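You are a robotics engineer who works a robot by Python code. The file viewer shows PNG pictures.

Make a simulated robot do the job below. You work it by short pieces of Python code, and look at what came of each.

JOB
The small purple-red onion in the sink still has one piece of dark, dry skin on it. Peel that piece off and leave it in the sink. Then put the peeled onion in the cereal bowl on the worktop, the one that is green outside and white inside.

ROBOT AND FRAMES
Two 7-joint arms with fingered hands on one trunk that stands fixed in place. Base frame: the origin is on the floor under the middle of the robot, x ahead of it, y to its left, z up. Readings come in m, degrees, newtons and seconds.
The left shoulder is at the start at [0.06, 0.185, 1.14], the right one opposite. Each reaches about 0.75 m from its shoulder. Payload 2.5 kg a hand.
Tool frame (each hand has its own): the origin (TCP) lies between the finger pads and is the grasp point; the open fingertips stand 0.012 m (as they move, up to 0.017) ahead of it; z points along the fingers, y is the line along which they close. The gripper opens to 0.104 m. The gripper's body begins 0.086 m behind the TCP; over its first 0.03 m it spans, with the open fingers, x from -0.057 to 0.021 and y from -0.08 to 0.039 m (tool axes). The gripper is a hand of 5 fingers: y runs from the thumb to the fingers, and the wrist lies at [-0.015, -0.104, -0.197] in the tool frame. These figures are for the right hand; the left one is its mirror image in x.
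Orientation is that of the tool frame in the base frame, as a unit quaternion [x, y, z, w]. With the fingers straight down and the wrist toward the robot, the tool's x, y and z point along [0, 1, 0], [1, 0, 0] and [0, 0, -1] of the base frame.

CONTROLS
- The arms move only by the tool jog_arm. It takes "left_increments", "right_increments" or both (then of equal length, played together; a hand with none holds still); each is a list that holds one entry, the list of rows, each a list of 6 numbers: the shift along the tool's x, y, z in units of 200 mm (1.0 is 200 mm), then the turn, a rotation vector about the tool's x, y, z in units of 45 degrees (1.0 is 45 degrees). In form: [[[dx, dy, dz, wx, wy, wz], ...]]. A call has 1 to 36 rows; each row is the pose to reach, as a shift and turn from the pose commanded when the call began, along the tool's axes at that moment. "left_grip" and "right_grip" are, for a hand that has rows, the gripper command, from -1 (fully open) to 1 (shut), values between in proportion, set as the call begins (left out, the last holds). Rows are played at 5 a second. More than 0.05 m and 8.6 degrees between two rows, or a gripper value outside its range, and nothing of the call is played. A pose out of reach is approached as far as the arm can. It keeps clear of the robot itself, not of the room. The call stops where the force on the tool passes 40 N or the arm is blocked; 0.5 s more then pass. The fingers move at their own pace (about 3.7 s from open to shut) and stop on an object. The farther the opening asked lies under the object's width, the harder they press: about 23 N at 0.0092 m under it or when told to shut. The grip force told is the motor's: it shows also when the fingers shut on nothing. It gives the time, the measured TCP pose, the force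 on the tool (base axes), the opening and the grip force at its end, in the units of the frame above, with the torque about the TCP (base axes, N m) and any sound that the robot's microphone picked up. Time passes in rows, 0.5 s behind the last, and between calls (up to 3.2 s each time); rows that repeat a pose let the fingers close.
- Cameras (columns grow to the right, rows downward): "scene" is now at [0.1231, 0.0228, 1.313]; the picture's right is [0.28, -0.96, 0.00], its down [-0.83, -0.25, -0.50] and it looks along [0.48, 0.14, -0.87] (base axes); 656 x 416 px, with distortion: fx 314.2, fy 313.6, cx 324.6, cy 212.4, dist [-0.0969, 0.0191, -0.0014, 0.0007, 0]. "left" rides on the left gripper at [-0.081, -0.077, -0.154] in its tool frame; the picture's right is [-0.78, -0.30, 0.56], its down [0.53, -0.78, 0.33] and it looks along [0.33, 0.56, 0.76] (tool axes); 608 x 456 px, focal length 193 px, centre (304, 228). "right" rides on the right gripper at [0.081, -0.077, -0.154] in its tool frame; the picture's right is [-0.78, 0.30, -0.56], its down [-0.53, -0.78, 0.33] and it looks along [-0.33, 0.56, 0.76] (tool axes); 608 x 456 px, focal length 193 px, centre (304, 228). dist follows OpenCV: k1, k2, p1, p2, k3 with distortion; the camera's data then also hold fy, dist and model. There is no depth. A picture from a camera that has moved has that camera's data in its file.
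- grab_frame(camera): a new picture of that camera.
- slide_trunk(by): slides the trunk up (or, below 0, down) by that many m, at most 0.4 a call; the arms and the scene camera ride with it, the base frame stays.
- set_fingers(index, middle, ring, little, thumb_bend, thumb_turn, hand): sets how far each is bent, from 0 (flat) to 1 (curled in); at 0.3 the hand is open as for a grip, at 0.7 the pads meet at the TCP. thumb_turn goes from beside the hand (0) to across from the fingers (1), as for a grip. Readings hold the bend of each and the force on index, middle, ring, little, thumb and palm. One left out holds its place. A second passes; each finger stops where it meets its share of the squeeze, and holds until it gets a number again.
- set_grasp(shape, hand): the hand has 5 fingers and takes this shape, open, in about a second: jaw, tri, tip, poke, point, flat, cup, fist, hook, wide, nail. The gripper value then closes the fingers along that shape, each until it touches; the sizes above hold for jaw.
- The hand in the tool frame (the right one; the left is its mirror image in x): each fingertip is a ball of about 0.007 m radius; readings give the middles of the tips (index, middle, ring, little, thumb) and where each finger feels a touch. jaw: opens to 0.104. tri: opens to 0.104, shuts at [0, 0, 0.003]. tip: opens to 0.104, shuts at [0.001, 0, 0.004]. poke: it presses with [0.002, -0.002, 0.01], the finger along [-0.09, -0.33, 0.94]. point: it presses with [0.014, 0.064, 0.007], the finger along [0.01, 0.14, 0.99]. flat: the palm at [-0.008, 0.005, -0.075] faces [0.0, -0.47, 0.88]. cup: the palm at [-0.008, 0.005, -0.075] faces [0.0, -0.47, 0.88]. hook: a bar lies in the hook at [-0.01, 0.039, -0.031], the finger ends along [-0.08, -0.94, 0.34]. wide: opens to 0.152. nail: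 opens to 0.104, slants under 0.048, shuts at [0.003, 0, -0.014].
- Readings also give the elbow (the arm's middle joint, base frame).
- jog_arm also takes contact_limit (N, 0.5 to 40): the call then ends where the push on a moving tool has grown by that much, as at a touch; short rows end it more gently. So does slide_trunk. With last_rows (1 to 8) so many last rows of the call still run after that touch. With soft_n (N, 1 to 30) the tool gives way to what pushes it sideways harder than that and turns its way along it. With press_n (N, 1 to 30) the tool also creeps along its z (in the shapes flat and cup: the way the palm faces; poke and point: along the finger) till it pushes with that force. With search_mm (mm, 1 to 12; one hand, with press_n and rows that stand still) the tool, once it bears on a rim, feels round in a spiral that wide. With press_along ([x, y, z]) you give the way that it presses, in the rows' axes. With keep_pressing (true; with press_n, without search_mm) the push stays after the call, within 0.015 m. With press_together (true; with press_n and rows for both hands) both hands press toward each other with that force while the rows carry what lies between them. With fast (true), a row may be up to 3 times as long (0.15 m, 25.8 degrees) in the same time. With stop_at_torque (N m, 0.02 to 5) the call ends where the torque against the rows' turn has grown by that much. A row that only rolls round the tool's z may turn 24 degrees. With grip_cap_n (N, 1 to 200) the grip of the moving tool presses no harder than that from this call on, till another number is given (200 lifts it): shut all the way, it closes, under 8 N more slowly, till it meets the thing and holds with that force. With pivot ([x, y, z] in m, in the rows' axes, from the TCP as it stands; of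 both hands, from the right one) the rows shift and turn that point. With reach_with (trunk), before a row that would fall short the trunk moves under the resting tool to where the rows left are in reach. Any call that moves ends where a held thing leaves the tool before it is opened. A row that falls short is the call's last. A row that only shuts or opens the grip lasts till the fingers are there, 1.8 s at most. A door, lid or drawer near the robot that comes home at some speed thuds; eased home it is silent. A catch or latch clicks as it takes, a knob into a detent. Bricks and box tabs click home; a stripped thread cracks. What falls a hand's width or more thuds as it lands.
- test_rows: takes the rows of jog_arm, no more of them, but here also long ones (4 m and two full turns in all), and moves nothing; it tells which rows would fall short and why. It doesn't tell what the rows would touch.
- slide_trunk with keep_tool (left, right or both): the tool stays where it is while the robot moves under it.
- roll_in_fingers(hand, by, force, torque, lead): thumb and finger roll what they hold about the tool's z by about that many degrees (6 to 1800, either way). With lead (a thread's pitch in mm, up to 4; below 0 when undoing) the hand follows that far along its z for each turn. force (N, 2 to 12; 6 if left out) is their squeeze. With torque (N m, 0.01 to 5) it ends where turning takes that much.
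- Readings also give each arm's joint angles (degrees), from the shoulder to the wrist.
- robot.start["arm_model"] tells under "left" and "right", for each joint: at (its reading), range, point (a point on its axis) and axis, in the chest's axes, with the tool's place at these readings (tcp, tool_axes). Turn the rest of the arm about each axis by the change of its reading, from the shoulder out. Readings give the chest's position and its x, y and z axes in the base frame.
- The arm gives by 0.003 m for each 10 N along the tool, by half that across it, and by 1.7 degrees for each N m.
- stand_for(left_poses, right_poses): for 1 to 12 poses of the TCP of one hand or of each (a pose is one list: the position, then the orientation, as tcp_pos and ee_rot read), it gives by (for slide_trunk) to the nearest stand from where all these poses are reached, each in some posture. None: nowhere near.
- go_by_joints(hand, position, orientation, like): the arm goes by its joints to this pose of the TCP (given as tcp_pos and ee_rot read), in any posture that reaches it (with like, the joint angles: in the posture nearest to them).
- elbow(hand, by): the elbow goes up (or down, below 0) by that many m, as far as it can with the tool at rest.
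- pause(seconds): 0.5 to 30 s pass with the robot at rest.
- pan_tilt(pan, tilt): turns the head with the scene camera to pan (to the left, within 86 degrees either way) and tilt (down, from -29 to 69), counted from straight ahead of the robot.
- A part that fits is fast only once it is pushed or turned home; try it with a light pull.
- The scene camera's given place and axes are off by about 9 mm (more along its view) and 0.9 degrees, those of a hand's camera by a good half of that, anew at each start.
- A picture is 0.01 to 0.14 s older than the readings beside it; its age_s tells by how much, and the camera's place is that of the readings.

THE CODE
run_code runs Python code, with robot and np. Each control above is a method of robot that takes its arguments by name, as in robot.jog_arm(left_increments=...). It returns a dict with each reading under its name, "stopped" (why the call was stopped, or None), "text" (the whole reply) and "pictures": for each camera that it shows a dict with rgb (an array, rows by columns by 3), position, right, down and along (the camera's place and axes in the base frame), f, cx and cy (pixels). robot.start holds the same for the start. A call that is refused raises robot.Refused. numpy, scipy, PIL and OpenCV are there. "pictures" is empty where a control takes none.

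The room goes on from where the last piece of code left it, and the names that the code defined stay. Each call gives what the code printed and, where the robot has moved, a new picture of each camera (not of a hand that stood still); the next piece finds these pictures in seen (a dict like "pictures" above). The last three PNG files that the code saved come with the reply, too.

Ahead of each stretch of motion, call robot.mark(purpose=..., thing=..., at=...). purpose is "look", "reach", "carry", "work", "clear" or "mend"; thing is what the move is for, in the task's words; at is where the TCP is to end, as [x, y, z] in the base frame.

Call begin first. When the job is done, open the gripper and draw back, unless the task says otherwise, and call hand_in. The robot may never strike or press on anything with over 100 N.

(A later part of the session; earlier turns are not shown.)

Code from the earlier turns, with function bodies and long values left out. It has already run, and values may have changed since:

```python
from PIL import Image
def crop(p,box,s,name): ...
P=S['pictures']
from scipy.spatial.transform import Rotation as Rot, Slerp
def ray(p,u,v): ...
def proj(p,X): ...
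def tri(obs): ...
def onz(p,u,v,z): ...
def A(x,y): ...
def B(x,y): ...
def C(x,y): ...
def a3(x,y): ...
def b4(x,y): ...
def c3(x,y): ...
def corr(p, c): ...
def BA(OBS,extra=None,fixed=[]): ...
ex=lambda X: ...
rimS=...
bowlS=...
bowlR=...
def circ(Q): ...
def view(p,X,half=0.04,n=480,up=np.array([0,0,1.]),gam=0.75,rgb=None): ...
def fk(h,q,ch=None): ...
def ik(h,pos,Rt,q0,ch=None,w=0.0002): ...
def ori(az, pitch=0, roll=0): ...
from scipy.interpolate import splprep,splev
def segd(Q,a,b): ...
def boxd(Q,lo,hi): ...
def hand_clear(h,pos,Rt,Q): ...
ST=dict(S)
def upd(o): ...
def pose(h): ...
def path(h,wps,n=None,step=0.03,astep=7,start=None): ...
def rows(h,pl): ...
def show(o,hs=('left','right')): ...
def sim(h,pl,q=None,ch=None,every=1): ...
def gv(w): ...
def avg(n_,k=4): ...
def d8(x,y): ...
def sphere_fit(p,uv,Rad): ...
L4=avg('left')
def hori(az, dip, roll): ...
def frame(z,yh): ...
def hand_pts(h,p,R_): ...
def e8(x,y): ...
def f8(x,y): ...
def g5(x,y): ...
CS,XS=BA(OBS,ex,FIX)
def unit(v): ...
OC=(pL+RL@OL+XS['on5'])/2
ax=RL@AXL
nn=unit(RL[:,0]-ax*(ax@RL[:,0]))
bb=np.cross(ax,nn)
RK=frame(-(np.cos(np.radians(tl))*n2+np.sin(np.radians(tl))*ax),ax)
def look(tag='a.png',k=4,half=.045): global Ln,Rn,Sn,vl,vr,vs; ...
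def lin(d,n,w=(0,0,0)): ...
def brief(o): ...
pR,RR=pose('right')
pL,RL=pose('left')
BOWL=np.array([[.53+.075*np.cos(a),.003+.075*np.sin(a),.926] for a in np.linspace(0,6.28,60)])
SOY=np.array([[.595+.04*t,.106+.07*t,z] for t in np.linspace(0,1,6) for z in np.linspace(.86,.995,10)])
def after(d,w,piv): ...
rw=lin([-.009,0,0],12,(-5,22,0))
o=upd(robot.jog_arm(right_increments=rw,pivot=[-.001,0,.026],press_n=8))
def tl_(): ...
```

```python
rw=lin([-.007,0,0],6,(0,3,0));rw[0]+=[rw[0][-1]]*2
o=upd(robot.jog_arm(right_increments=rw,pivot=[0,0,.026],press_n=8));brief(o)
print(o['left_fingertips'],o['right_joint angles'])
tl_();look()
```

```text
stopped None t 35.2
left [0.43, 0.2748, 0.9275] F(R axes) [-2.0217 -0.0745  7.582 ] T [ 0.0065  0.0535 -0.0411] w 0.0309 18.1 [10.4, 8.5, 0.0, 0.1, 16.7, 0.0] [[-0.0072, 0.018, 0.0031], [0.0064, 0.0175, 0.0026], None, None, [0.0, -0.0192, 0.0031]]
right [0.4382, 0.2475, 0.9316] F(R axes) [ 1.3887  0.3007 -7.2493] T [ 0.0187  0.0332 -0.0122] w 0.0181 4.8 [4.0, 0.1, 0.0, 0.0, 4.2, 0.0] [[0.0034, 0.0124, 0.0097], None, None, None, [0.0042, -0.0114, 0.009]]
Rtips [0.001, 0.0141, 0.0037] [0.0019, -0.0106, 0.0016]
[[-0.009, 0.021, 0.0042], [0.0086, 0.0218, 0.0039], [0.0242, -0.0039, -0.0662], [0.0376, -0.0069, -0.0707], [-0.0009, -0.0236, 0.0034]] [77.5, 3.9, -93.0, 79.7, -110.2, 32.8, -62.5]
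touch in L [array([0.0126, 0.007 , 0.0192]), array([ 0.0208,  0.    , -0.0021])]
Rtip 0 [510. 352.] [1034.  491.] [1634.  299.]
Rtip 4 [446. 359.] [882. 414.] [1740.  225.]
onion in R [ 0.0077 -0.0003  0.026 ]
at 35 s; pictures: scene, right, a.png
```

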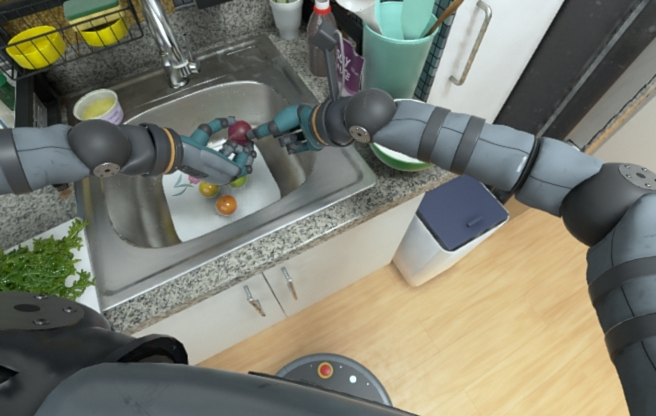

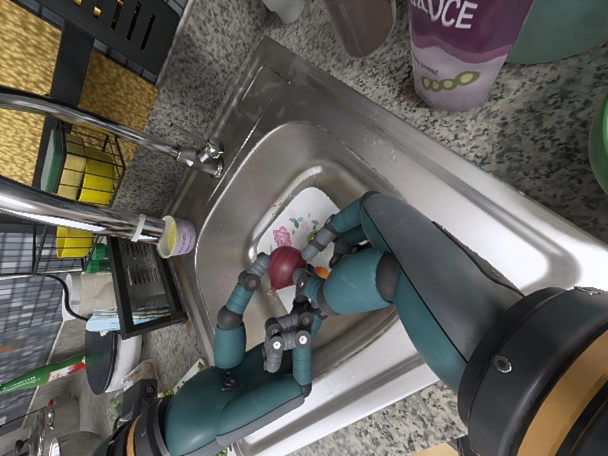

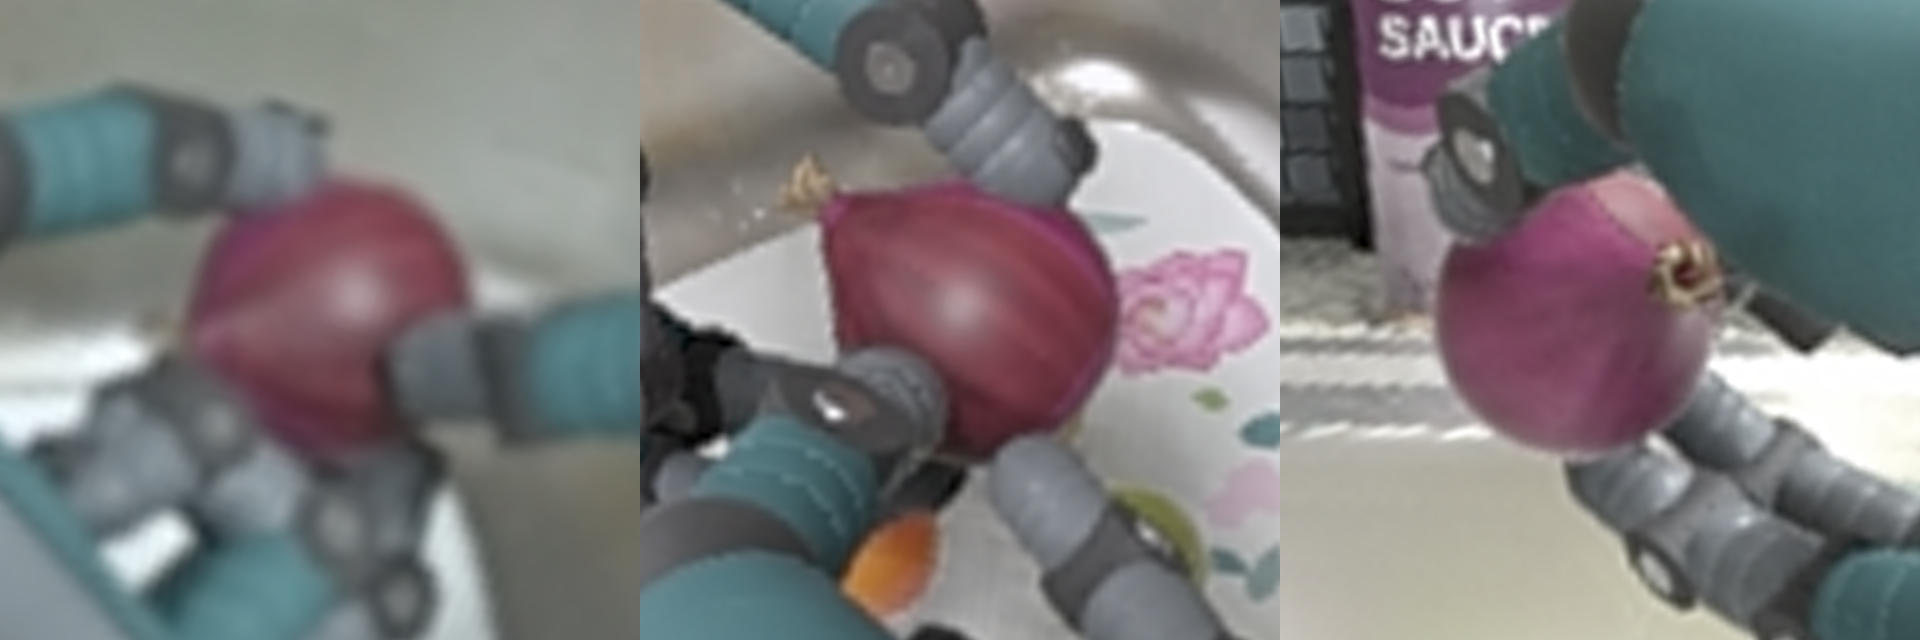

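```python
robot.mark(purpose='mend',thing='the dry skin: take it deeper, by both ends, after the fingertips slid',at=(OC-RK[:,2]*.016).tolist())
pR,RR=pose('right');pL,RL=pose('left')
OL=np.array([0,-.001,.003])
OCn=np.array([.4333,.2737,.93])+RL@OL
tl,sw=14,-6
n2=np.cos(np.radians(sw))*nn+np.sin(np.radians(sw))*bb
RK=frame(-(np.cos(np.radians(tl))*n2+np.sin(np.radians(tl))*ax),ax)
pl=path('right',[(pR-RR[:,2]*.008,RR),(OCn-RK[:,2]*.033,RK)],n=6)
o=upd(robot.jog_arm(right_increments=rows('right',pl),right_grip=gv(.042)));brief(o)
look()
```

```text
stopped None t 36.7
left [0.433, 0.2732, 0.9302] F(R axes) [-0.1761  0.0512 -0.128 ] T [ 0.0197 -0.0107 -0.    ] w 0.0309 17.9 [9.0, 9.6, 0.0, 0.0, 17.1, 0.0] [[-0.006, 0.0163, 0.0022], [0.0068, 0.0178, 0.0032], None, None, [0.0004, -0.0186, 0.0038]]
right [0.4446, 0.2482, 0.9411] F(R axes) [-0.5768  1.0954 -0.4871] T [-0.0341  0.0215  0.0086] w 0.0442 0.1 [0.1, 0.1, 0.1, 0.0, 0.0, 0.0] None
Rtips [0.0001, 0.0276, 0.0045] [0.0004, -0.0291, 0.0032]
heard pop
Rtip 0 [564. 298.] [1142.  517.] [1569.  290.]
Rtip 4 [376. 322.] [778. 329.] [1804.  137.]
onion in R [ 0.0015 -0.001   0.0285]
at 37 s; pictures: scene, right, a.png
```

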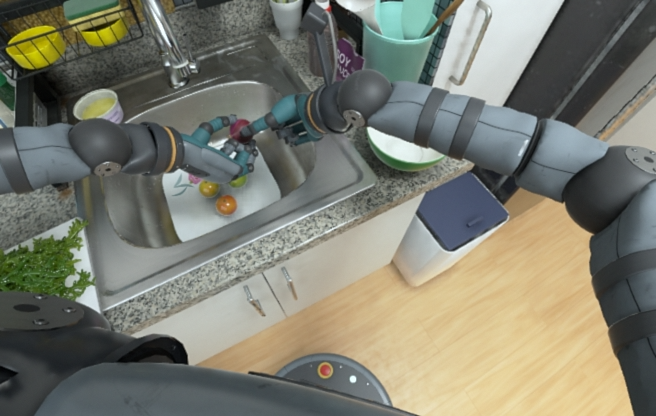

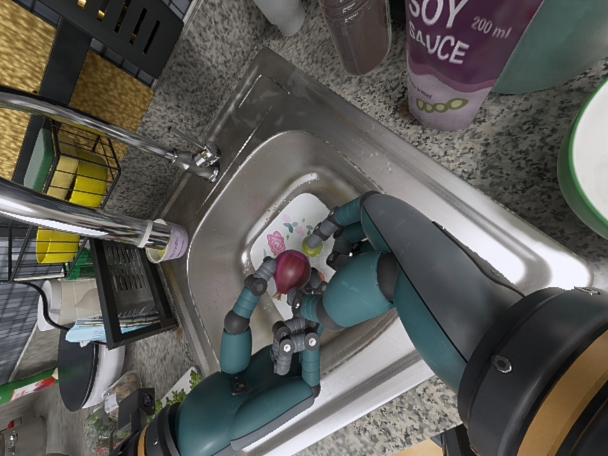

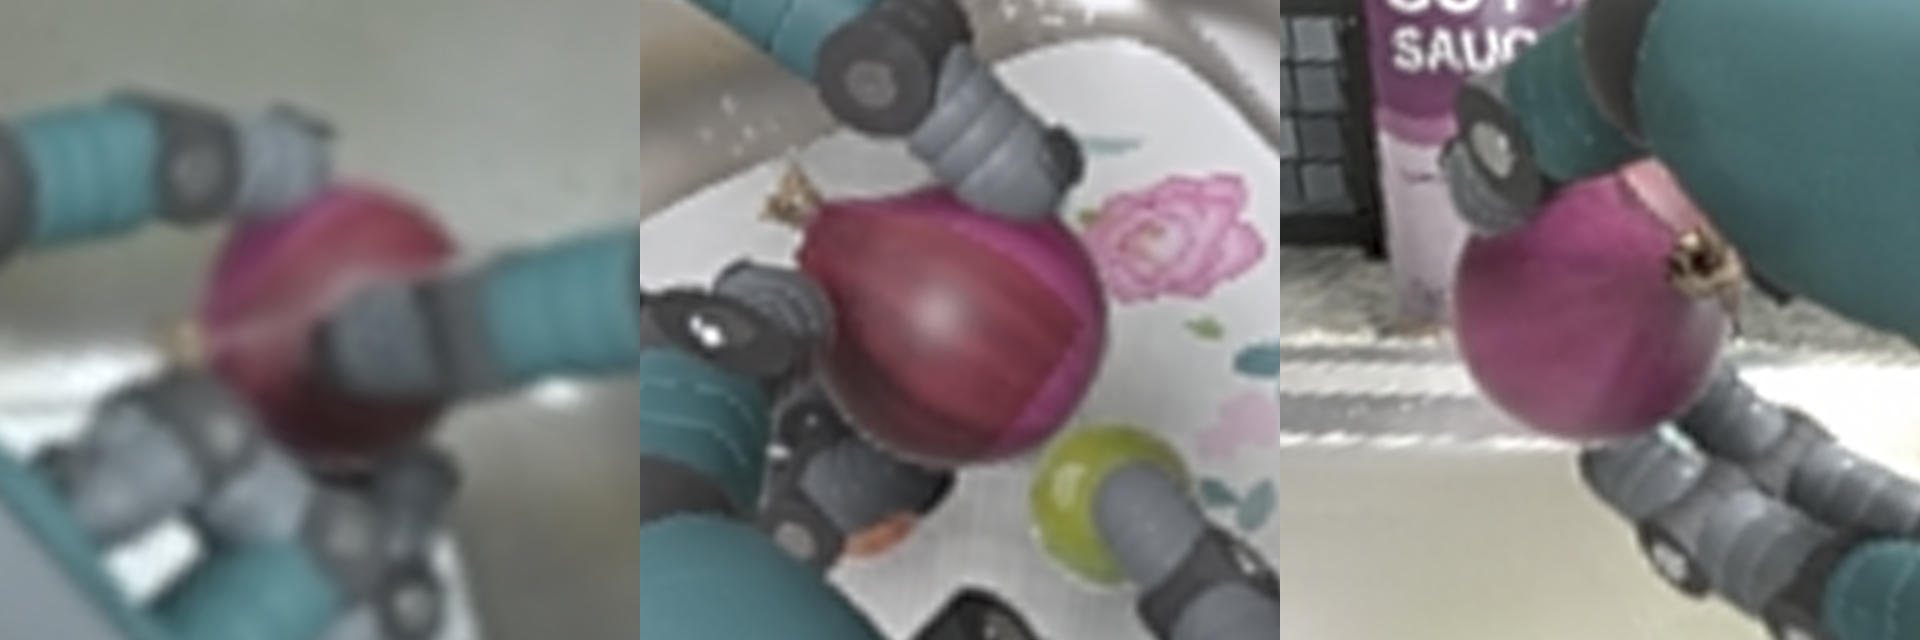

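```python
Rn=avg('right',8);Sn=avg('scene',8);Ln=avg('left',8)
pR,RR=pose('right');pL,RL=pose('left');c=pL+RL@OL
vs,vr,vl=[view(corr(p,CS[n_]),c,half=.04,n=1000,gam=.65) for n_,p in(('scene',Sn),('right',Rn),('left',Ln))]
for v,f in((vs,'a'),(vr,'b'),(vl,'c')):Image.fromarray(v['rgb']).save(f+'.png')
print(o['text'][-900:])
for v in(vs,vr,vl):print(RR.T@v['right'],RR.T@v['down'],RR.T@v['along'])
print('gravity in R',RR.T@[0,0,-1])
```

```text
8, -119.5]
left_elbow: [0.0611, 0.4548, 1.1686]
right_tcp_pos: [0.4446, 0.2482, 0.9411]
right_ee_rot: [0.684, 0.497, 0.158, -0.51]
right_contact_force: [0.8, -0.7, -0.8]
right_torque: [0.0, -0.01, -0.04]
right_grip_width: 0.0442
right_grasp_force: 0.1
right_shape: tip
right_bend: [0.53, 0.93, 0.95, 0.96, 0.52, 1.0]
right_finger forces: [0.1, 0.1, 0.1, 0.0, 0.0, 0.0]
right_fingertips: [[0.0001, 0.0276, 0.0045], [-0.0092, -0.0041, -0.048], [-0.0257, -0.0069, -0.0554], [-0.0363, -0.0078, -0.0623], [0.0004, -0.0291, 0.0032]]
right_joint angles: [81.1, 2.3, -93.0, 78.9, -109.3, 37.6, -61.7]
right_elbow: [0.3305, -0.1757, 1.0983]
right joints allow a turn about the tool's z of: [50.0, -100.0]
trunk travel left (down, up): [-0.696, 0.154]
chest position: [0.0031, 0.0025, 1.1411]
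chest axes: [[1.0, 0.0, -0.0033], [0.0, 1.0, -0.0024], [0.0033, 0.0024, 1.0]]
head pan, tilt: [16.6, 60.0]
heard: pop
[-0.1274  0.5072 -0.8523] [-0.9918 -0.0697  0.1068] [-0.0052  0.859   0.512 ]
[ 0.5677  0.8197 -0.076 ] [-0.7248  0.4538 -0.5184] [-0.3904  0.3494  0.8518]
[-0.6906 -0.5774 -0.4356] [-0.6862  0.3328  0.6468] [-0.2285  0.7456 -0.626 ]
gravity in R [-0.7231  0.5407  0.4298]
at 37 s; pictures: a.png, b.png, c.png
```

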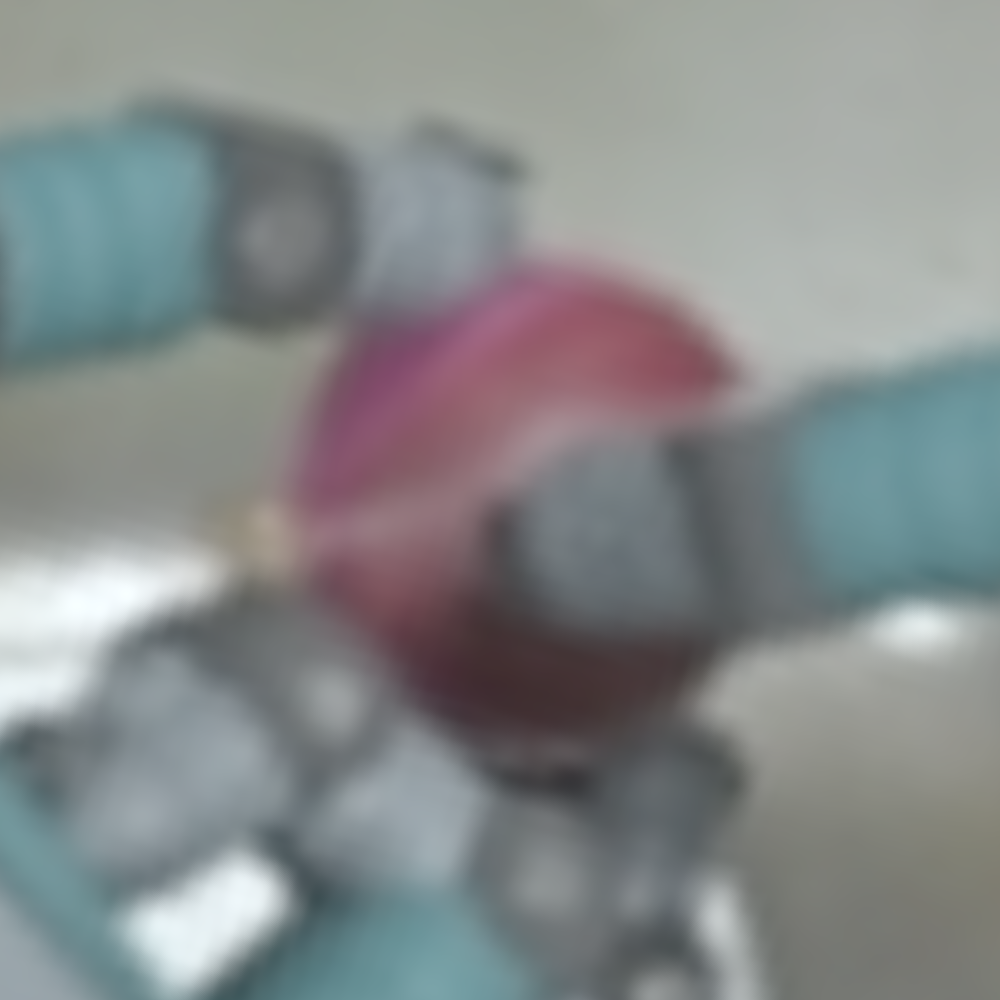

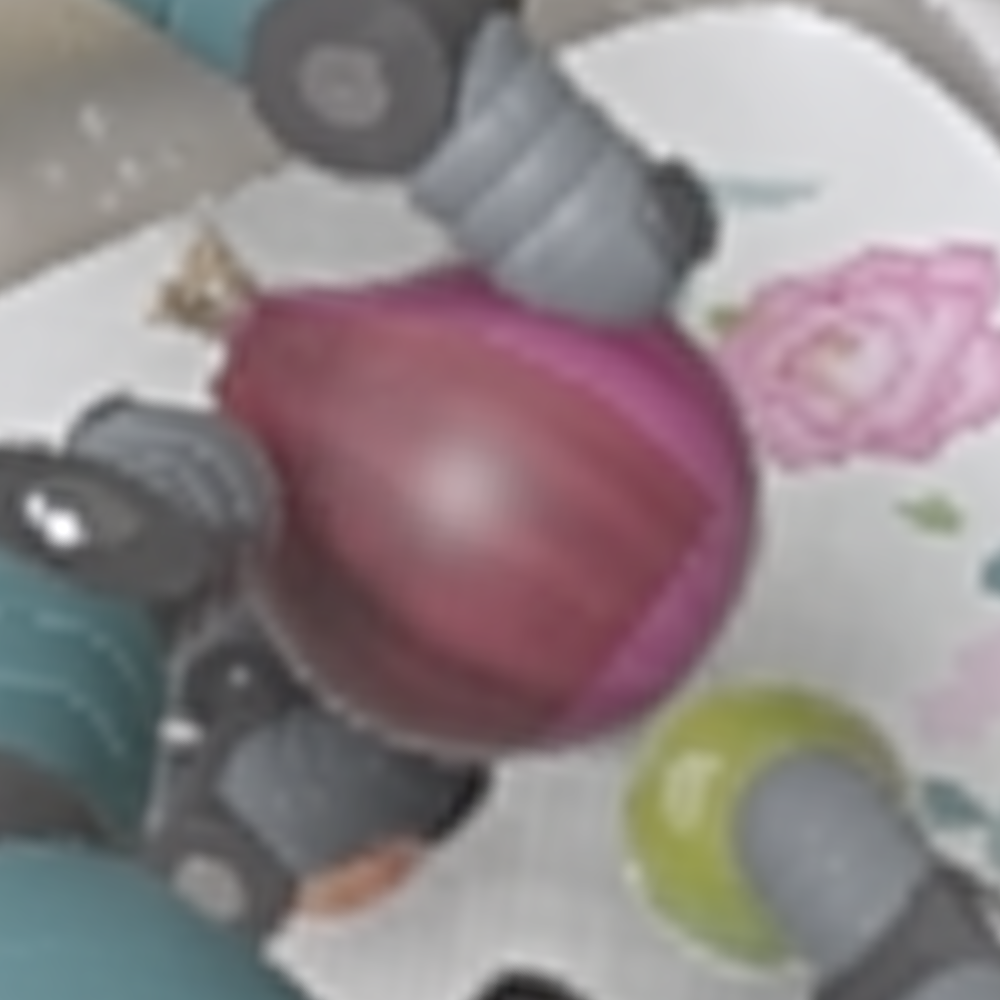

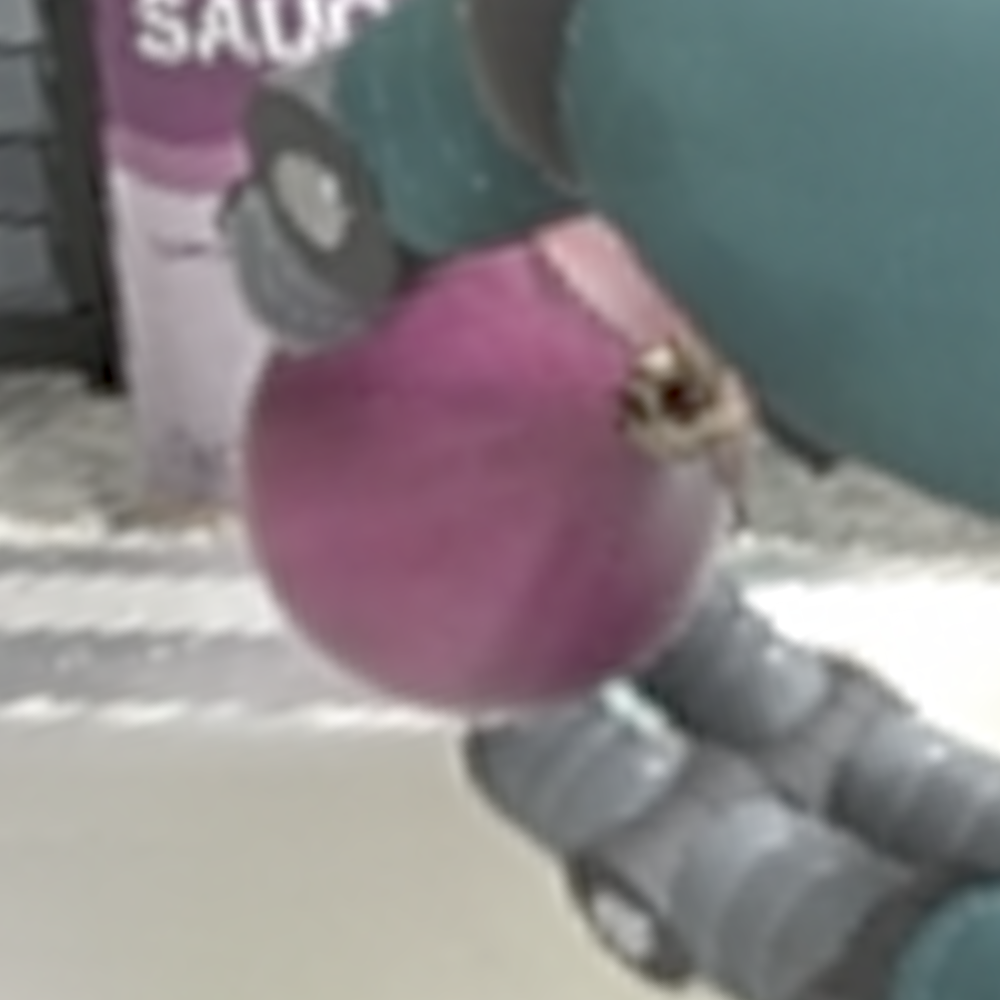

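```python
toR=lambda X:RR.T@(X-pR)
Xc,e=tri([(vs,530,500),(vr,512,500),(vl,485,472)]);print('centre',toR(Xc),e)
Xc2,e=tri([(vs,530,500),(vr,512,500)]);print('centre',toR(Xc2),e)
Xn,e=tri([(vs,310,560),(vr,235,362),(vl,735,405)]);print('neck edge',toR(Xn),e)
Xt,e=tri([(vs,250,540),(vr,200,285),(vl,680,400)]);print('tuft',toR(Xt),e)
Xh,e=tri([(vs,610,530),(vr,170,510)]);print('thumb',toR(Xh),e)
def onsph(v,u_,v_,C_,Rr):
    o_,d=ray(v,u_,v_);b=(C_-o_)@d;q=b*b-((C_-o_)@(C_-o_)-Rr*Rr);return o_+d*(b-np.sqrt(max(q,0)))
for uv in((715,510),(640,620),(590,690),(550,730),(480,335),(600,400)):
    print(uv,[toR(onsph(vr,*uv,Xc2,Rr)) for Rr in(.0205,.024)])
```

```text
centre [ 0.0025 -0.0003  0.0266] [0.0014, 0.0007, 0.0011]
centre [ 0.0019 -0.0005  0.0266] [0.0009, 0.0009]
neck edge [-0.0006 -0.0265  0.0298] [0.0011, 0.0018, 0.0013]
tuft [ 0.0022 -0.0293  0.0343] [0.0013, 0.0004, 0.0011]
thumb [-0.0007 -0.0295  0.0031] [0.0011, 0.0011]
(715, 510) [array([0.016 , 0.0071, 0.0138]), array([0.0178, 0.0049, 0.0094])]
(640, 620) [array([0.008 , 0.0051, 0.0079]), array([0.0097, 0.0033, 0.0042])]
(590, 690) [array([0.0014, 0.0052, 0.0069]), array([0.0035, 0.0032, 0.003 ])]
(550, 730) [array([-0.0035,  0.0051,  0.0077]), array([-0.0009,  0.0028,  0.003 ])]
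(480, 335) [array([ 0.0162, -0.0137,  0.0202]), array([ 0.0178, -0.0151,  0.0161])]
(600, 400) [array([ 0.0184, -0.005 ,  0.0153]), array([ 0.0198, -0.0065,  0.0118])]
at 37 s; pictures: none, as the robot has not moved
```

```python
sc=corr(P['scene'],CS['scene']);rc=corr(P['right'],CS['right'])
rim=np.array([onz(sc,x/3-.5,y/3-.5,0.855) for x,y in rimS])
tck,_=splprep(np.vstack([rim,rim[:1]])[:,:2].T,s=0,per=1);RIM=np.c_[np.array(splev(np.linspace(0,1,400),tck)).T,np.full(400,.858)]
for z in (.92,.925,.93):
    print(z,circ(np.array([onz(sc,x/3-.5,y/3-.5,z) for x,y in bowlS])),circ(np.array([onz(rc,x/4-.5,y/4-.5,z) for x,y in bowlR])))
PD=np.array([.475,.287,.80])
plL=[(pL,RL)]*3+path('left',[(np.array([.452,.280,.88]),hori(-37,42,118)),(PD,hori(-44,43,105))],n=15)
q=sim('left',plL,every=2)
pl2=path('left',[(PD,hori(-42,50,50)),(PD+[-.005,-.005,0],hori(-40,52,-25))],start=plL[-1],astep=7.5);print(len(pl2))
q=sim('left',pl2,q,every=3)
RRest=ori(25,-15,20);PRest=np.array([.34,-.20,1.06])
plR=path('right',[(pR-RR[:,2]*.05+[0,0,.005],RR),(np.array([.41,.03,1.04]),Slerp([0,1],Rot.from_matrix([RR,RRest]))(.45).as_matrix()),(PRest,RRest)],n=18)
sim('right',plR,every=3)
print([round(float(min(hand_clear('right',*a,BOWL).values())),3) for a in plR])
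print(robot.test_rows(left_increments=rows('left',plL),right_increments=rows('right',plR))['text'])
print(robot.test_rows(left_increments=rows('left',plL[3::2]+pl2))['text'])
```

```text
0.92 (array([0.5349, 0.0041]), np.float64(0.07445725869460415)) (array([0.5336, 0.0029]), np.float64(0.07467294652468033))
0.925 (array([0.5296, 0.0044]), np.float64(0.0734960162354979)) (array([0.5311, 0.0036]), np.float64(0.07382302415735495))
0.93 (array([0.5242, 0.0047]), np.float64(0.07253477377639171)) (array([0.5285, 0.0043]), np.float64(0.07297310179002381))
0 [0.433  0.2732 0.9302] [  24.   97.  -48.  129.   65.  -20. -121.] 0.0 rim {'fing': 0.029} tap {} [0.0644 0.4555 1.1652]
2 [0.433  0.2732 0.9302] [  24.   97.  -48.  129.   65.  -20. -121.] 0.0 rim {'fing': 0.029} tap {} [0.0644 0.4555 1.1652]
4 [0.4359 0.2743 0.9235] [  24.   96.  -47.  128.   69.  -20. -123.] 0.0 rim {'fing': 0.026} tap {} [0.0673 0.4559 1.159 ]
6 [0.442  0.2766 0.9083] [  23.   93.  -47.  124.   76.  -21. -126.] 0.0 rim {'fing': 0.021} tap {} [0.0734 0.4562 1.1451]
8 [0.4482 0.2787 0.8911] [  23.   89.  -48.  120.   83.  -21. -130.] 0.0 rim {'body': 0.035, 'fing': 0.017} tap {} [0.0798 0.4556 1.1298]
10 [0.4546 0.2809 0.872 ] [  23.   86.  -48.  115.   89.  -22. -135.] 0.0 rim {'body': 0.029, 'fing': 0.014} tap {} [0.0865 0.4539 1.1133]
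12 [0.4612 0.2829 0.8504] [  22.   81.  -48.  110.   95.  -24. -141.] 0.0 rim {'body': 0.027, 'fing': 0.012} tap {} [0.0937 0.4505 1.095 ]
14 [0.468  0.285  0.8263] [  22.   77.  -48.  104.  100.  -26. -147.] 0.0 rim {'body': 0.026, 'fing': 0.011} tap {} [0.1013 0.4452 1.075 ]
16 [0.4738 0.2867 0.8045] [  21.   72.  -47.   98.  103.  -28. -152.] 0.0 rim {'body': 0.027, 'fing': 0.024} tap {} [0.108  0.4388 1.0571]
17 [0.475 0.287 0.8  ] [  21.   72.  -47.   97.  104.  -28. -153.] 0.0 rim {'body': 0.027, 'fing': 0.028} tap {} [0.1094 0.4372 1.0534]
22
0 [0.475 0.287 0.8  ] [  22.   72.  -48.   97.  103.  -29. -149.] 0.0 rim {'body': 0.029, 'fing': 0.026} tap {} [0.1103 0.4373 1.054 ]
3 [0.475 0.287 0.8  ] [  27.   71.  -50.   98.   95.  -31. -122.] 0.0 rim {'body': 0.032, 'fing': 0.028} tap {} [0.1185 0.436  1.0553]
6 [0.475 0.287 0.8  ] [ 32.  69. -51.  97.  89. -36. -97.] 0.0 rim {'body': 0.036, 'fing': 0.031} tap {} [0.1296 0.4321 1.0525]
9 [0.475 0.287 0.8  ] [ 35.  66. -51.  94.  88. -42. -77.] 0.0 rim {'fing': 0.024} tap {'wrist': 0.034} [0.1416 0.4269 1.0484]
12 [0.4744 0.2864 0.8   ] [ 37.  65. -51.  91.  89. -44. -58.] 0.0 rim {'fing': 0.026} tap {'wrist': 0.022} [0.1476 0.4239 1.0461]
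15 [0.4731 0.2851 0.8   ] [ 38.  64. -50.  88.  90. -45. -40.] 0.0 rim {'fing': 0.036} tap {'wrist': 0.014} [0.1519 0.4216 1.0444]
18 [0.4713 0.2833 0.8   ] [ 38.  63. -50.  85.  91. -46. -23.] 0.0 rim {'fing': 0.034} tap {'wrist': 0.01} [0.154  0.4203 1.0433]
21 [0.47  0.282 0.8  ] [ 38.  63. -50.  83.  92. -47. -11.] 0.0 rim {'fing': 0.037} tap {'wrist': 0.01} [0.154  0.4201 1.0429]
0 [0.4486 0.24   0.9466] [  81.    3.  -92.   78. -106.   38.  -65.] 0.0 rim {'fing': 0.026} tap {} [ 0.328  -0.1785  1.0998]
3 [0.4557 0.1715 0.9854] [  87.   16.  -90.   90. -102.   42.  -72.] 0.0 rim {} tap {} [ 0.3247 -0.2413  1.1264]
6 [0.4303 0.0895 1.0238] [  94.   33.  -89.  109. -102.   47.  -80.] 0.0 rim {} tap {} [ 0.2964 -0.3158  1.1585]
9 [0.4027 0.005  1.0436] [ 99.  52. -88. 123. -98.  49. -95.] 0.0 rim {} tap {} [ 0.2409 -0.3841  1.1695]
12 [ 0.3768 -0.0814  1.054 ] [ 101.   73.  -85.  132.  -89.   49. -120.] 0.0 rim {} tap {} [ 0.1579 -0.436   1.1612]
15 [ 0.3495 -0.17    1.0596] [ 102.   95.  -84.  134.  -73.   50. -157.] 0.0 rim {} tap {} [ 0.0565 -0.455   1.1425]
17 [ 0.34 -0.2   1.06] [ 108.  102.  -88.  133.  -67.   52. -170.] 0.0 rim {} tap {} [ 0.0264 -0.4526  1.1304]
[0.032, 0.026, 0.016, 0.017, 0.021, 0.03, 0.053, 0.069, 0.079, 0.087, 0.098, 0.114, 0.134, 0.157, 0.18, 0.203, 0.218, 0.225]
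every row is in reach
left fingertips at the last pose, as now bent (base frame): [[0.469, 0.277, 0.781], [0.474, 0.265, 0.792], [0.424, 0.278, 0.848], [0.424, 0.273, 0.859], [0.485, 0.306, 0.812]]
right fingertips at the last pose, as now bent (base frame): [[0.361, -0.187, 1.063], [0.333, -0.229, 1.099], [0.338, -0.246, 1.099], [0.341, -0.258, 1.102], [0.311, -0.211, 1.049]]
every row is in reach
left fingertips at the last pose, as now bent (base frame): [[0.486, 0.267, 0.797], [0.493, 0.282, 0.793], [0.482, 0.322, 0.857], [0.485, 0.335, 0.858], [0.447, 0.29, 0.798]]
at 37 s; pictures: scene
```

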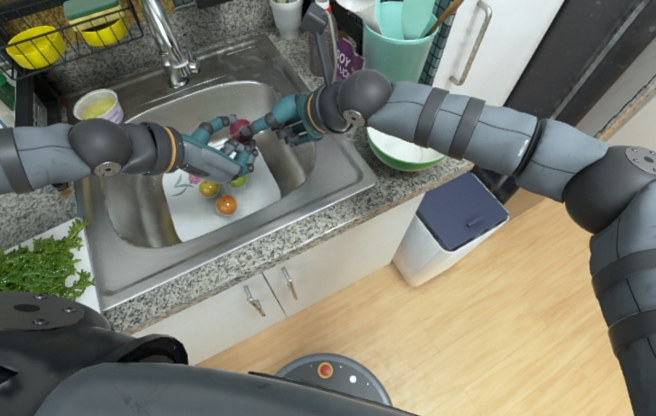

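```python
PD=np.array([.472,.287,.80])
plL=[(pL,RL)]*3+path('left',[(np.array([.456,.284,.88]),hori(-37,42,118)),(PD,hori(-43,43,105))],n=15)
q=sim('left',plL,every=3)
pl2=path('left',[(np.array([.462,.285,.793]),hori(-35,48,50)),(np.array([.445,.275,.785]),hori(-25,52,-20))],start=plL[-1],astep=7.5);print(len(pl2))
q=sim('left',pl2,q,every=3)
RRest=ori(10,-5,35);PRest=np.array([.35,-.19,1.07])
plR=path('right',[(pR-RR[:,2]*.04+[-.008,0,.015],RR),(np.array([.40,.04,1.055]),Slerp([0,1],Rot.from_matrix([RR,RRest]))(.45).as_matrix()),(PRest,RRest)],n=18)
sim('right',plR,every=5)
print([round(float(min(hand_clear('right',*a,BOWL).values())),3) for a in plR])
print(robot.test_rows(left_increments=rows('left',plL),right_increments=rows('right',plR))['text'])
print([np.round(RR.T@(p-pR),3) for p,_ in plR[:4]])
```

```text
0 [0.433  0.2732 0.9302] [  24.   97.  -48.  129.   65.  -20. -121.] 0.0 rim {'fing': 0.029} tap {} [0.0644 0.4555 1.1652]
3 [0.4344 0.274  0.9281] [  24.   97.  -48.  129.   67.  -20. -122.] 0.0 rim {'fing': 0.029} tap {} [0.0654 0.4556 1.1631]
6 [0.4451 0.2796 0.9088] [  23.   93.  -47.  123.   78.  -21. -129.] 0.0 rim {'fing': 0.024} tap {} [0.074  0.4562 1.144 ]
9 [0.4552 0.2838 0.8825] [  23.   87.  -47.  116.   89.  -22. -135.] 0.0 rim {'body': 0.036, 'fing': 0.02} tap {} [0.0838 0.4547 1.1204]
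12 [0.4634 0.2858 0.8511] [  22.   81.  -48.  109.   95.  -24. -141.] 0.0 rim {'body': 0.03, 'fing': 0.015} tap {} [0.0941 0.4504 1.0946]
15 [0.4702 0.2869 0.8136] [  21.   75.  -48.  101.  101.  -26. -148.] 0.0 rim {'body': 0.025, 'fing': 0.018} tap {} [0.1041 0.4423 1.0662]
17 [0.472 0.287 0.8  ] [  21.   72.  -48.   98.  103.  -27. -150.] 0.0 rim {'body': 0.025, 'fing': 0.026} tap {} [0.1074 0.4385 1.0561]
23
0 [0.4717 0.287  0.7997] [  21.   72.  -48.   98.  101.  -27. -147.] 0.0 rim {'body': 0.025, 'fing': 0.024} tap {} [0.1079 0.4386 1.0567]
3 [0.4691 0.2867 0.7977] [  25.   72.  -51.  100.   92.  -26. -119.] 0.0 rim {'body': 0.027, 'fing': 0.024} tap {} [0.1121 0.4384 1.0584]
6 [0.4658 0.286  0.7954] [ 27.  71. -50. 101.  82. -29. -90.] 0.0 rim {'body': 0.022, 'fing': 0.033, 'cam': 0.027} tap {} [0.1175 0.4363 1.0556]
9 [0.4623 0.2851 0.7932] [ 28.  69. -49. 100.  78. -34. -66.] 0.0 rim {'fing': 0.029, 'cam': 0.016} tap {} [0.1238 0.433  1.0506]
12 [0.4584 0.2837 0.791 ] [ 28.  68. -47. 100.  74. -35. -44.] 0.0 rim {'fing': 0.037, 'cam': 0.02} tap {} [0.1247 0.4314 1.047 ]
15 [0.4543 0.2814 0.789 ] [ 26.  68. -45.  99.  71. -37. -23.] 0.0 rim {'cam': 0.035} tap {} [0.1241 0.4301 1.0434]
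18 [0.4498 0.2784 0.7869] [ 24.  67. -43.  99.  69. -39.  -2.] 0.0 rim {} tap {} [0.1224 0.4291 1.0398]
21 [0.4455 0.2754 0.7852] [ 22.  67. -41.  99.  67. -40.  15.] 0.0 rim {} tap {} [0.1196 0.4286 1.037 ]
22 [0.445 0.275 0.785] [ 22.  67. -40.  99.  67. -40.  18.] 0.0 rim {} tap {} [0.1192 0.4286 1.0367]
0 [0.4459 0.2412 0.9485] [  82.    3.  -92.   79. -107.   38.  -64.] 0.0 rim {'fing': 0.028} tap {} [ 0.3282 -0.1784  1.101 ]
5 [0.4285 0.1268 1.0267] [  93.   27.  -89.  105. -103.   47.  -68.] 0.0 rim {} tap {} [ 0.31   -0.2882  1.1551]
10 [ 0.3876 -0.0118  1.0607] [100.  58. -85. 128. -95.  51. -88.] 0.0 rim {} tap {} [ 0.2195 -0.4014  1.1698]
15 [ 0.3559 -0.1593  1.0697] [ 101.   92.  -82.  132.  -73.   52. -136.] 0.0 rim {} tap {} [ 0.0705 -0.4548  1.146 ]
17 [ 0.35 -0.19  1.07] [ 102.   98.  -82.  130.  -67.   54. -148.] 0.0 rim {} tap {} [ 0.0428 -0.4544  1.1403]
[0.034, 0.034, 0.026, 0.03, 0.036, 0.041, 0.056, 0.07, 0.08, 0.087, 0.097, 0.111, 0.129, 0.151, 0.174, 0.198, 0.213, 0.221]
every row is in reach
left fingertips at the last pose, as now bent (base frame): [[0.467, 0.277, 0.781], [0.471, 0.265, 0.792], [0.421, 0.278, 0.848], [0.422, 0.272, 0.859], [0.482, 0.306, 0.812]]
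right fingertips at the last pose, as now bent (base frame): [[0.374, -0.183, 1.069], [0.345, -0.226, 1.103], [0.345, -0.243, 1.099], [0.347, -0.256, 1.099], [0.318, -0.193, 1.065]]
[array([ 0.002, -0.003, -0.01 ]), array([ 0.006, -0.009, -0.028]), array([ 0.007, -0.019, -0.056]), array([ 0.004, -0.032, -0.083])]
at 37 s; pictures: scene
```

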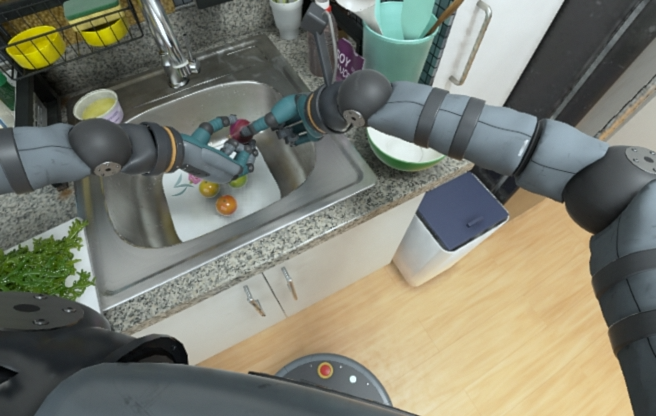

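```python
robot.mark(purpose='carry',thing='the loosened skin, riding on the onion, down into the sink',at=PD.tolist())
o=upd(robot.jog_arm(left_increments=rows('left',plL),right_increments=rows('right',plR),right_grip=-1));show(o,['left'])
look(half=.06)
```

```text
stopped None t 41.3
  left tcp_pos [0.4719, 0.2874, 0.8]
  left ee_rot [0.79, -0.298, 0.509, -0.166]
  left contact_force [-0.2, -0.4, -0.1]
  left torque [-0.03, 0.0, 0.01]
  left grip_width 0.0303
  left grasp_force 18.0
  left bend [0.6, 0.59, 1.0, 1.0, 0.56, 1.0]
  left finger forces [8.8, 8.0, 0.1, 0.0, 17.2, 0.0]
  left fingertips [[-0.0087, 0.0195, 0.0033], [0.009, 0.0223, 0.0033], [0.0242, -0.0039, -0.0662], [0.0376, -0.0069, -0.0707], [-0.0009, -0.026, 0.0032]]
  left joint angles [19.8, 73.1, -46.5, 98.9, 102.2, -26.6, -149.9]
  left elbow [0.1034, 0.4382, 1.0569]
left_touch [[-0.0061, 0.0171, 0.0028], [0.0078, 0.0173, 0.0024], None, None, [-0.0013, -0.0197, 0.003]]
left joints allow a turn about the tool's z of [190.0, -170.0]
right joints allow a turn about the tool's z of [330.0, -10.0]
Rtip 0 [5217. 1414.] [3415. 1820.] [2779. -642.]
Rtip 4 [5819. 3461.] [1297. 3727.] [3409. -776.]
onion in R [0.203  0.1846 0.4947]
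at 47 s; pictures: scene, right, left, a.png
```

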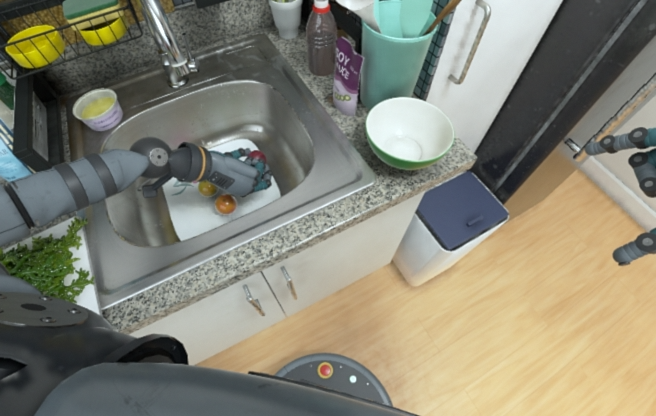

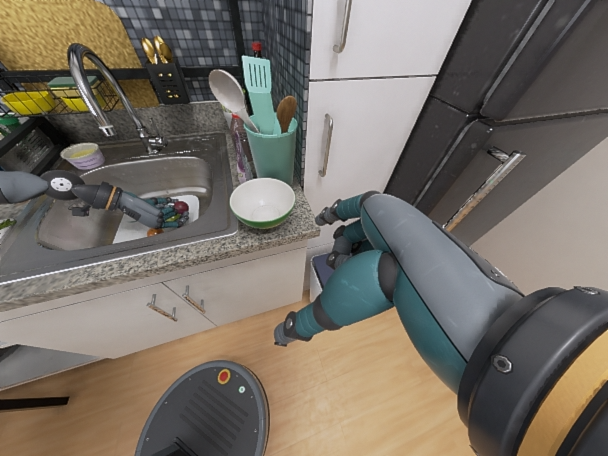

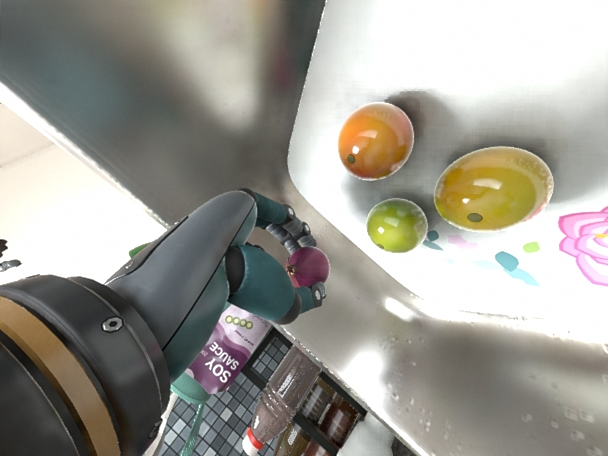

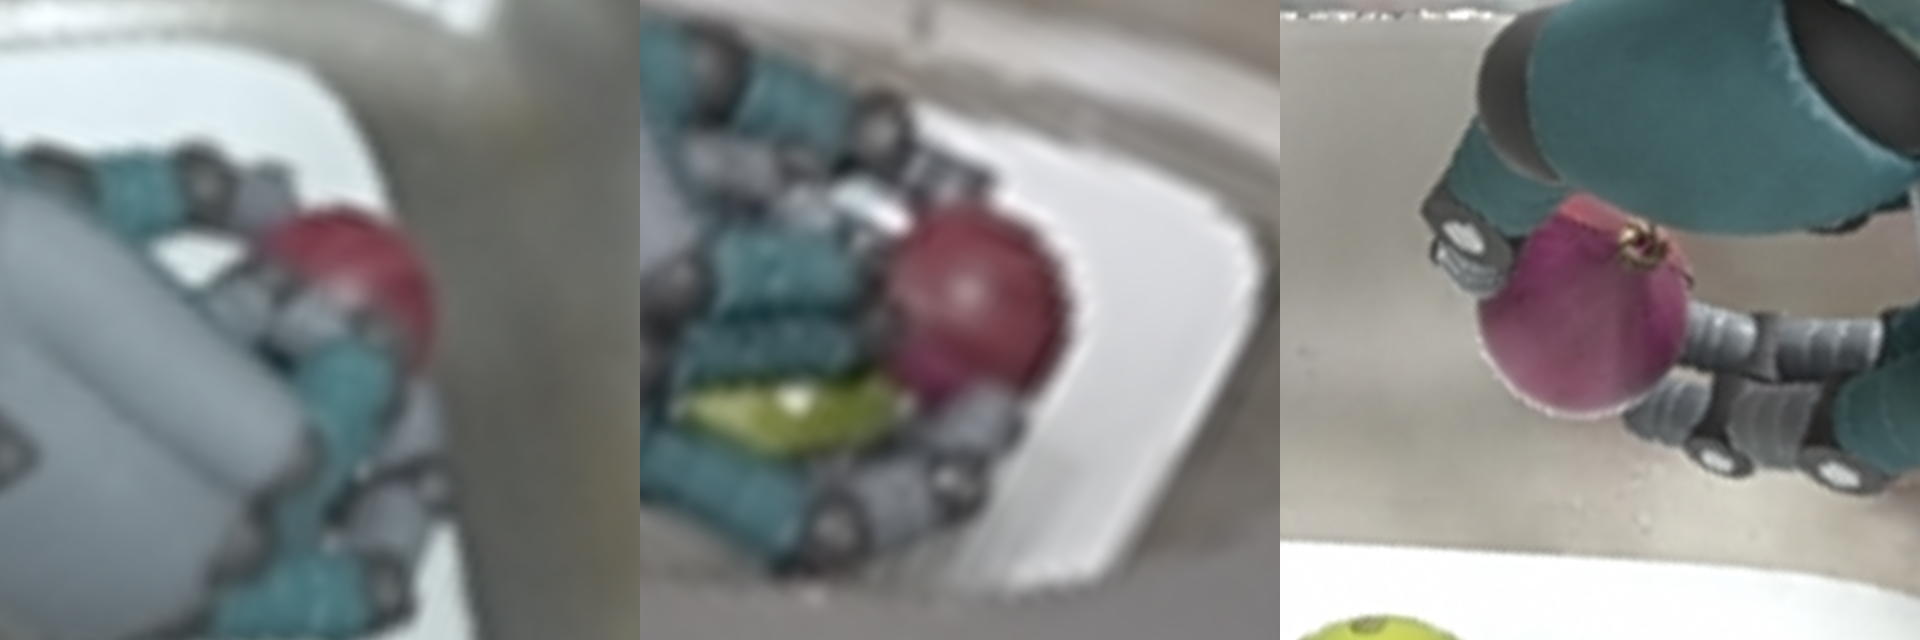

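```python
robot.mark(purpose='work',thing='the loosened skin: tip it off the onion into the sink',at=[.445,.275,.785])
pl2=path('left',[(np.array([.464,.287,.797]),hori(-36,49,50)),(np.array([.445,.272,.785]),hori(-25,52,-20))],astep=7.5)
o=upd(robot.jog_arm(left_increments=rows('left',pl2)));show(o,['left'])
look(half=.08)
```

```text
stopped None t 53.2
  left tcp_pos [0.446, 0.2715, 0.7847]
  left ee_rot [0.756, 0.645, -0.087, 0.062]
  left contact_force [-0.1, 0.1, -0.5]
  left torque [0.02, -0.03, -0.03]
  left grip_width 0.0292
  left grasp_force 18.0
  left bend [0.6, 0.59, 1.0, 1.0, 0.56, 1.0]
  left finger forces [8.7, 9.7, 0.1, 0.0, 16.9, 0.1]
  left fingertips [[-0.008, 0.0203, 0.0034], [0.0081, 0.0216, 0.0031], [0.0242, -0.0039, -0.0662], [0.0376, -0.0069, -0.0707], [-0.0005, -0.025, 0.003]]
  left joint angles [23.2, 67.5, -42.2, 99.3, 67.1, -39.5, 19.1]
  left elbow [0.1206, 0.4291, 1.0403]
left_touch [[-0.0064, 0.0169, 0.0033], [0.0061, 0.0181, 0.0015], None, None, [0.0001, -0.0197, 0.0031]]
left joints allow a turn about the tool's z of [100.0, -170.0]
Rtip 0 [3912. 1015.] [2840. 1362.] [-239.   88.]
Rtip 4 [4209. 2447.] [1221. 2638.] [ 209. -254.]
onion in R [0.185  0.1515 0.4997]
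at 59 s; pictures: scene, left, a.png
```

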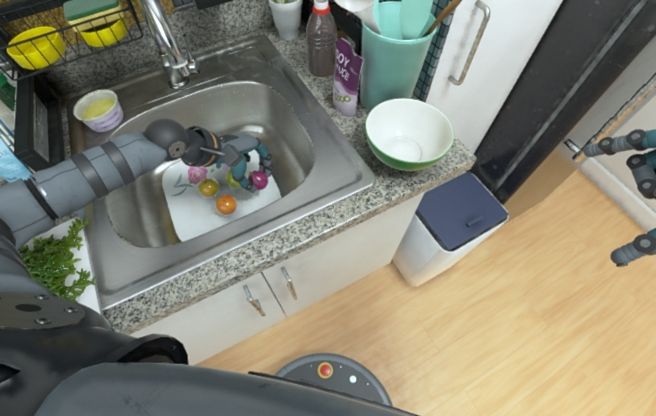

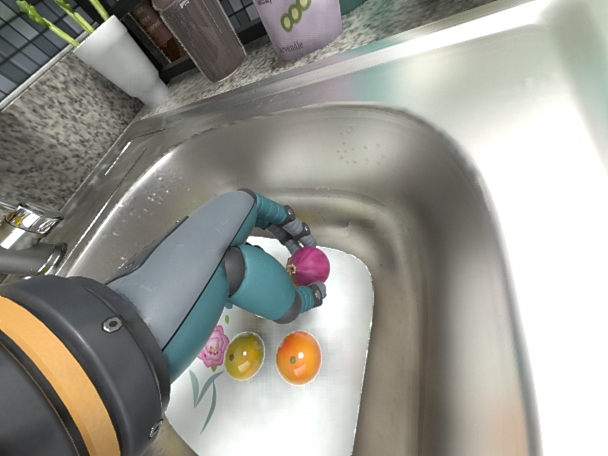

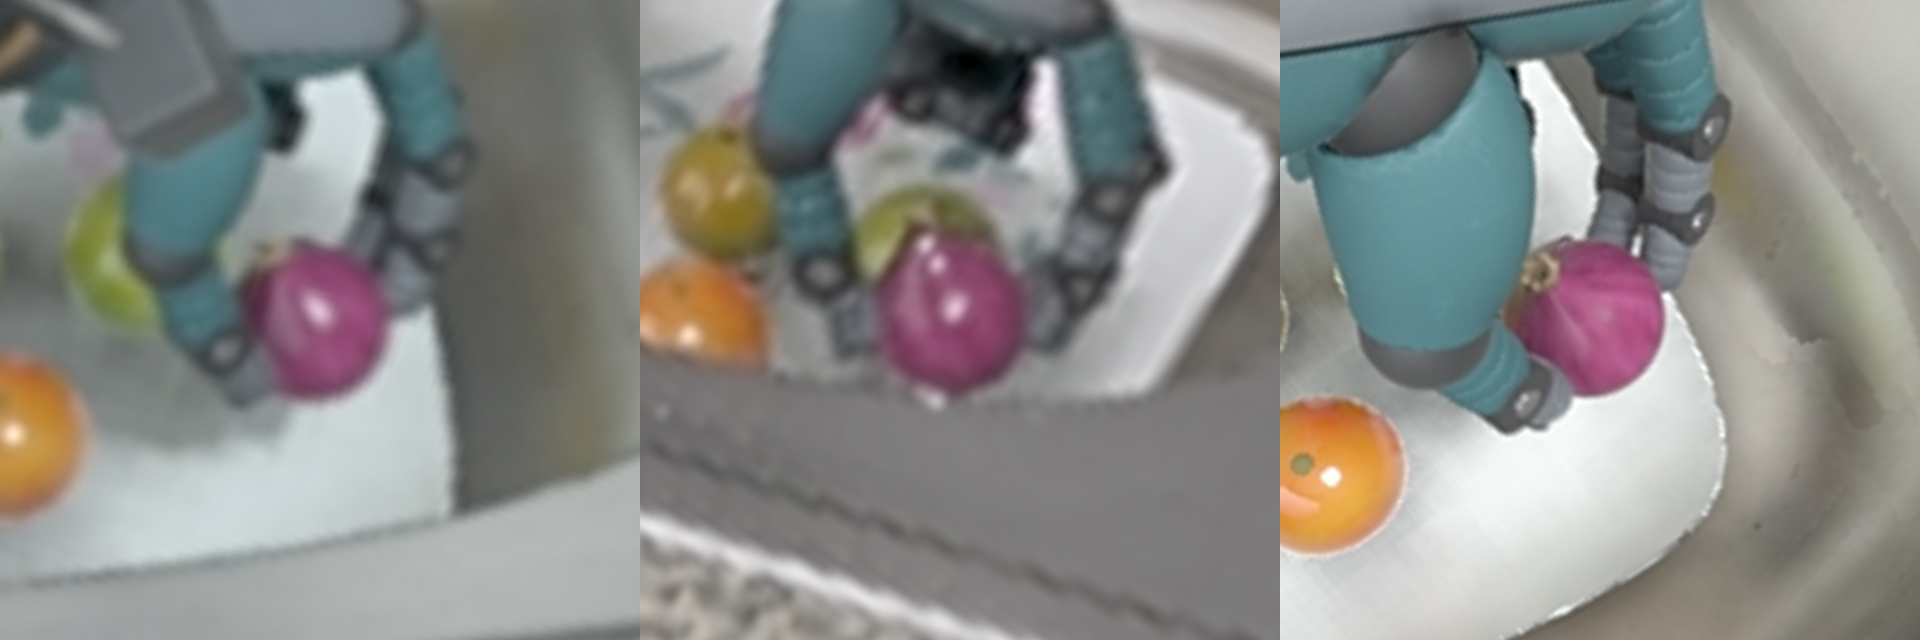

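```python
Ln=avg('left',8)
ims=[np.array(Image.fromarray(p['rgb'][238:298,275:335]).resize((900,900),Image.BICUBIC)) for p in (L4,Ln)]
Image.fromarray(np.hstack(ims)).save('b.png')
look(half=.04)
pL,RL=pose('left');print('g in L',RL.T@[0,0,-1])
```

```text
Rtip 0 [7504. 1711.] [4720. 2404.] [-2077.  -143.]
Rtip 4 [8098. 4575.] [1483. 4956.] [-1182.  -828.]
onion in R [0.185  0.1515 0.4997]
g in L [0.2117 0.0185 0.9772]
at 71 s; pictures: b.png, a.png
```

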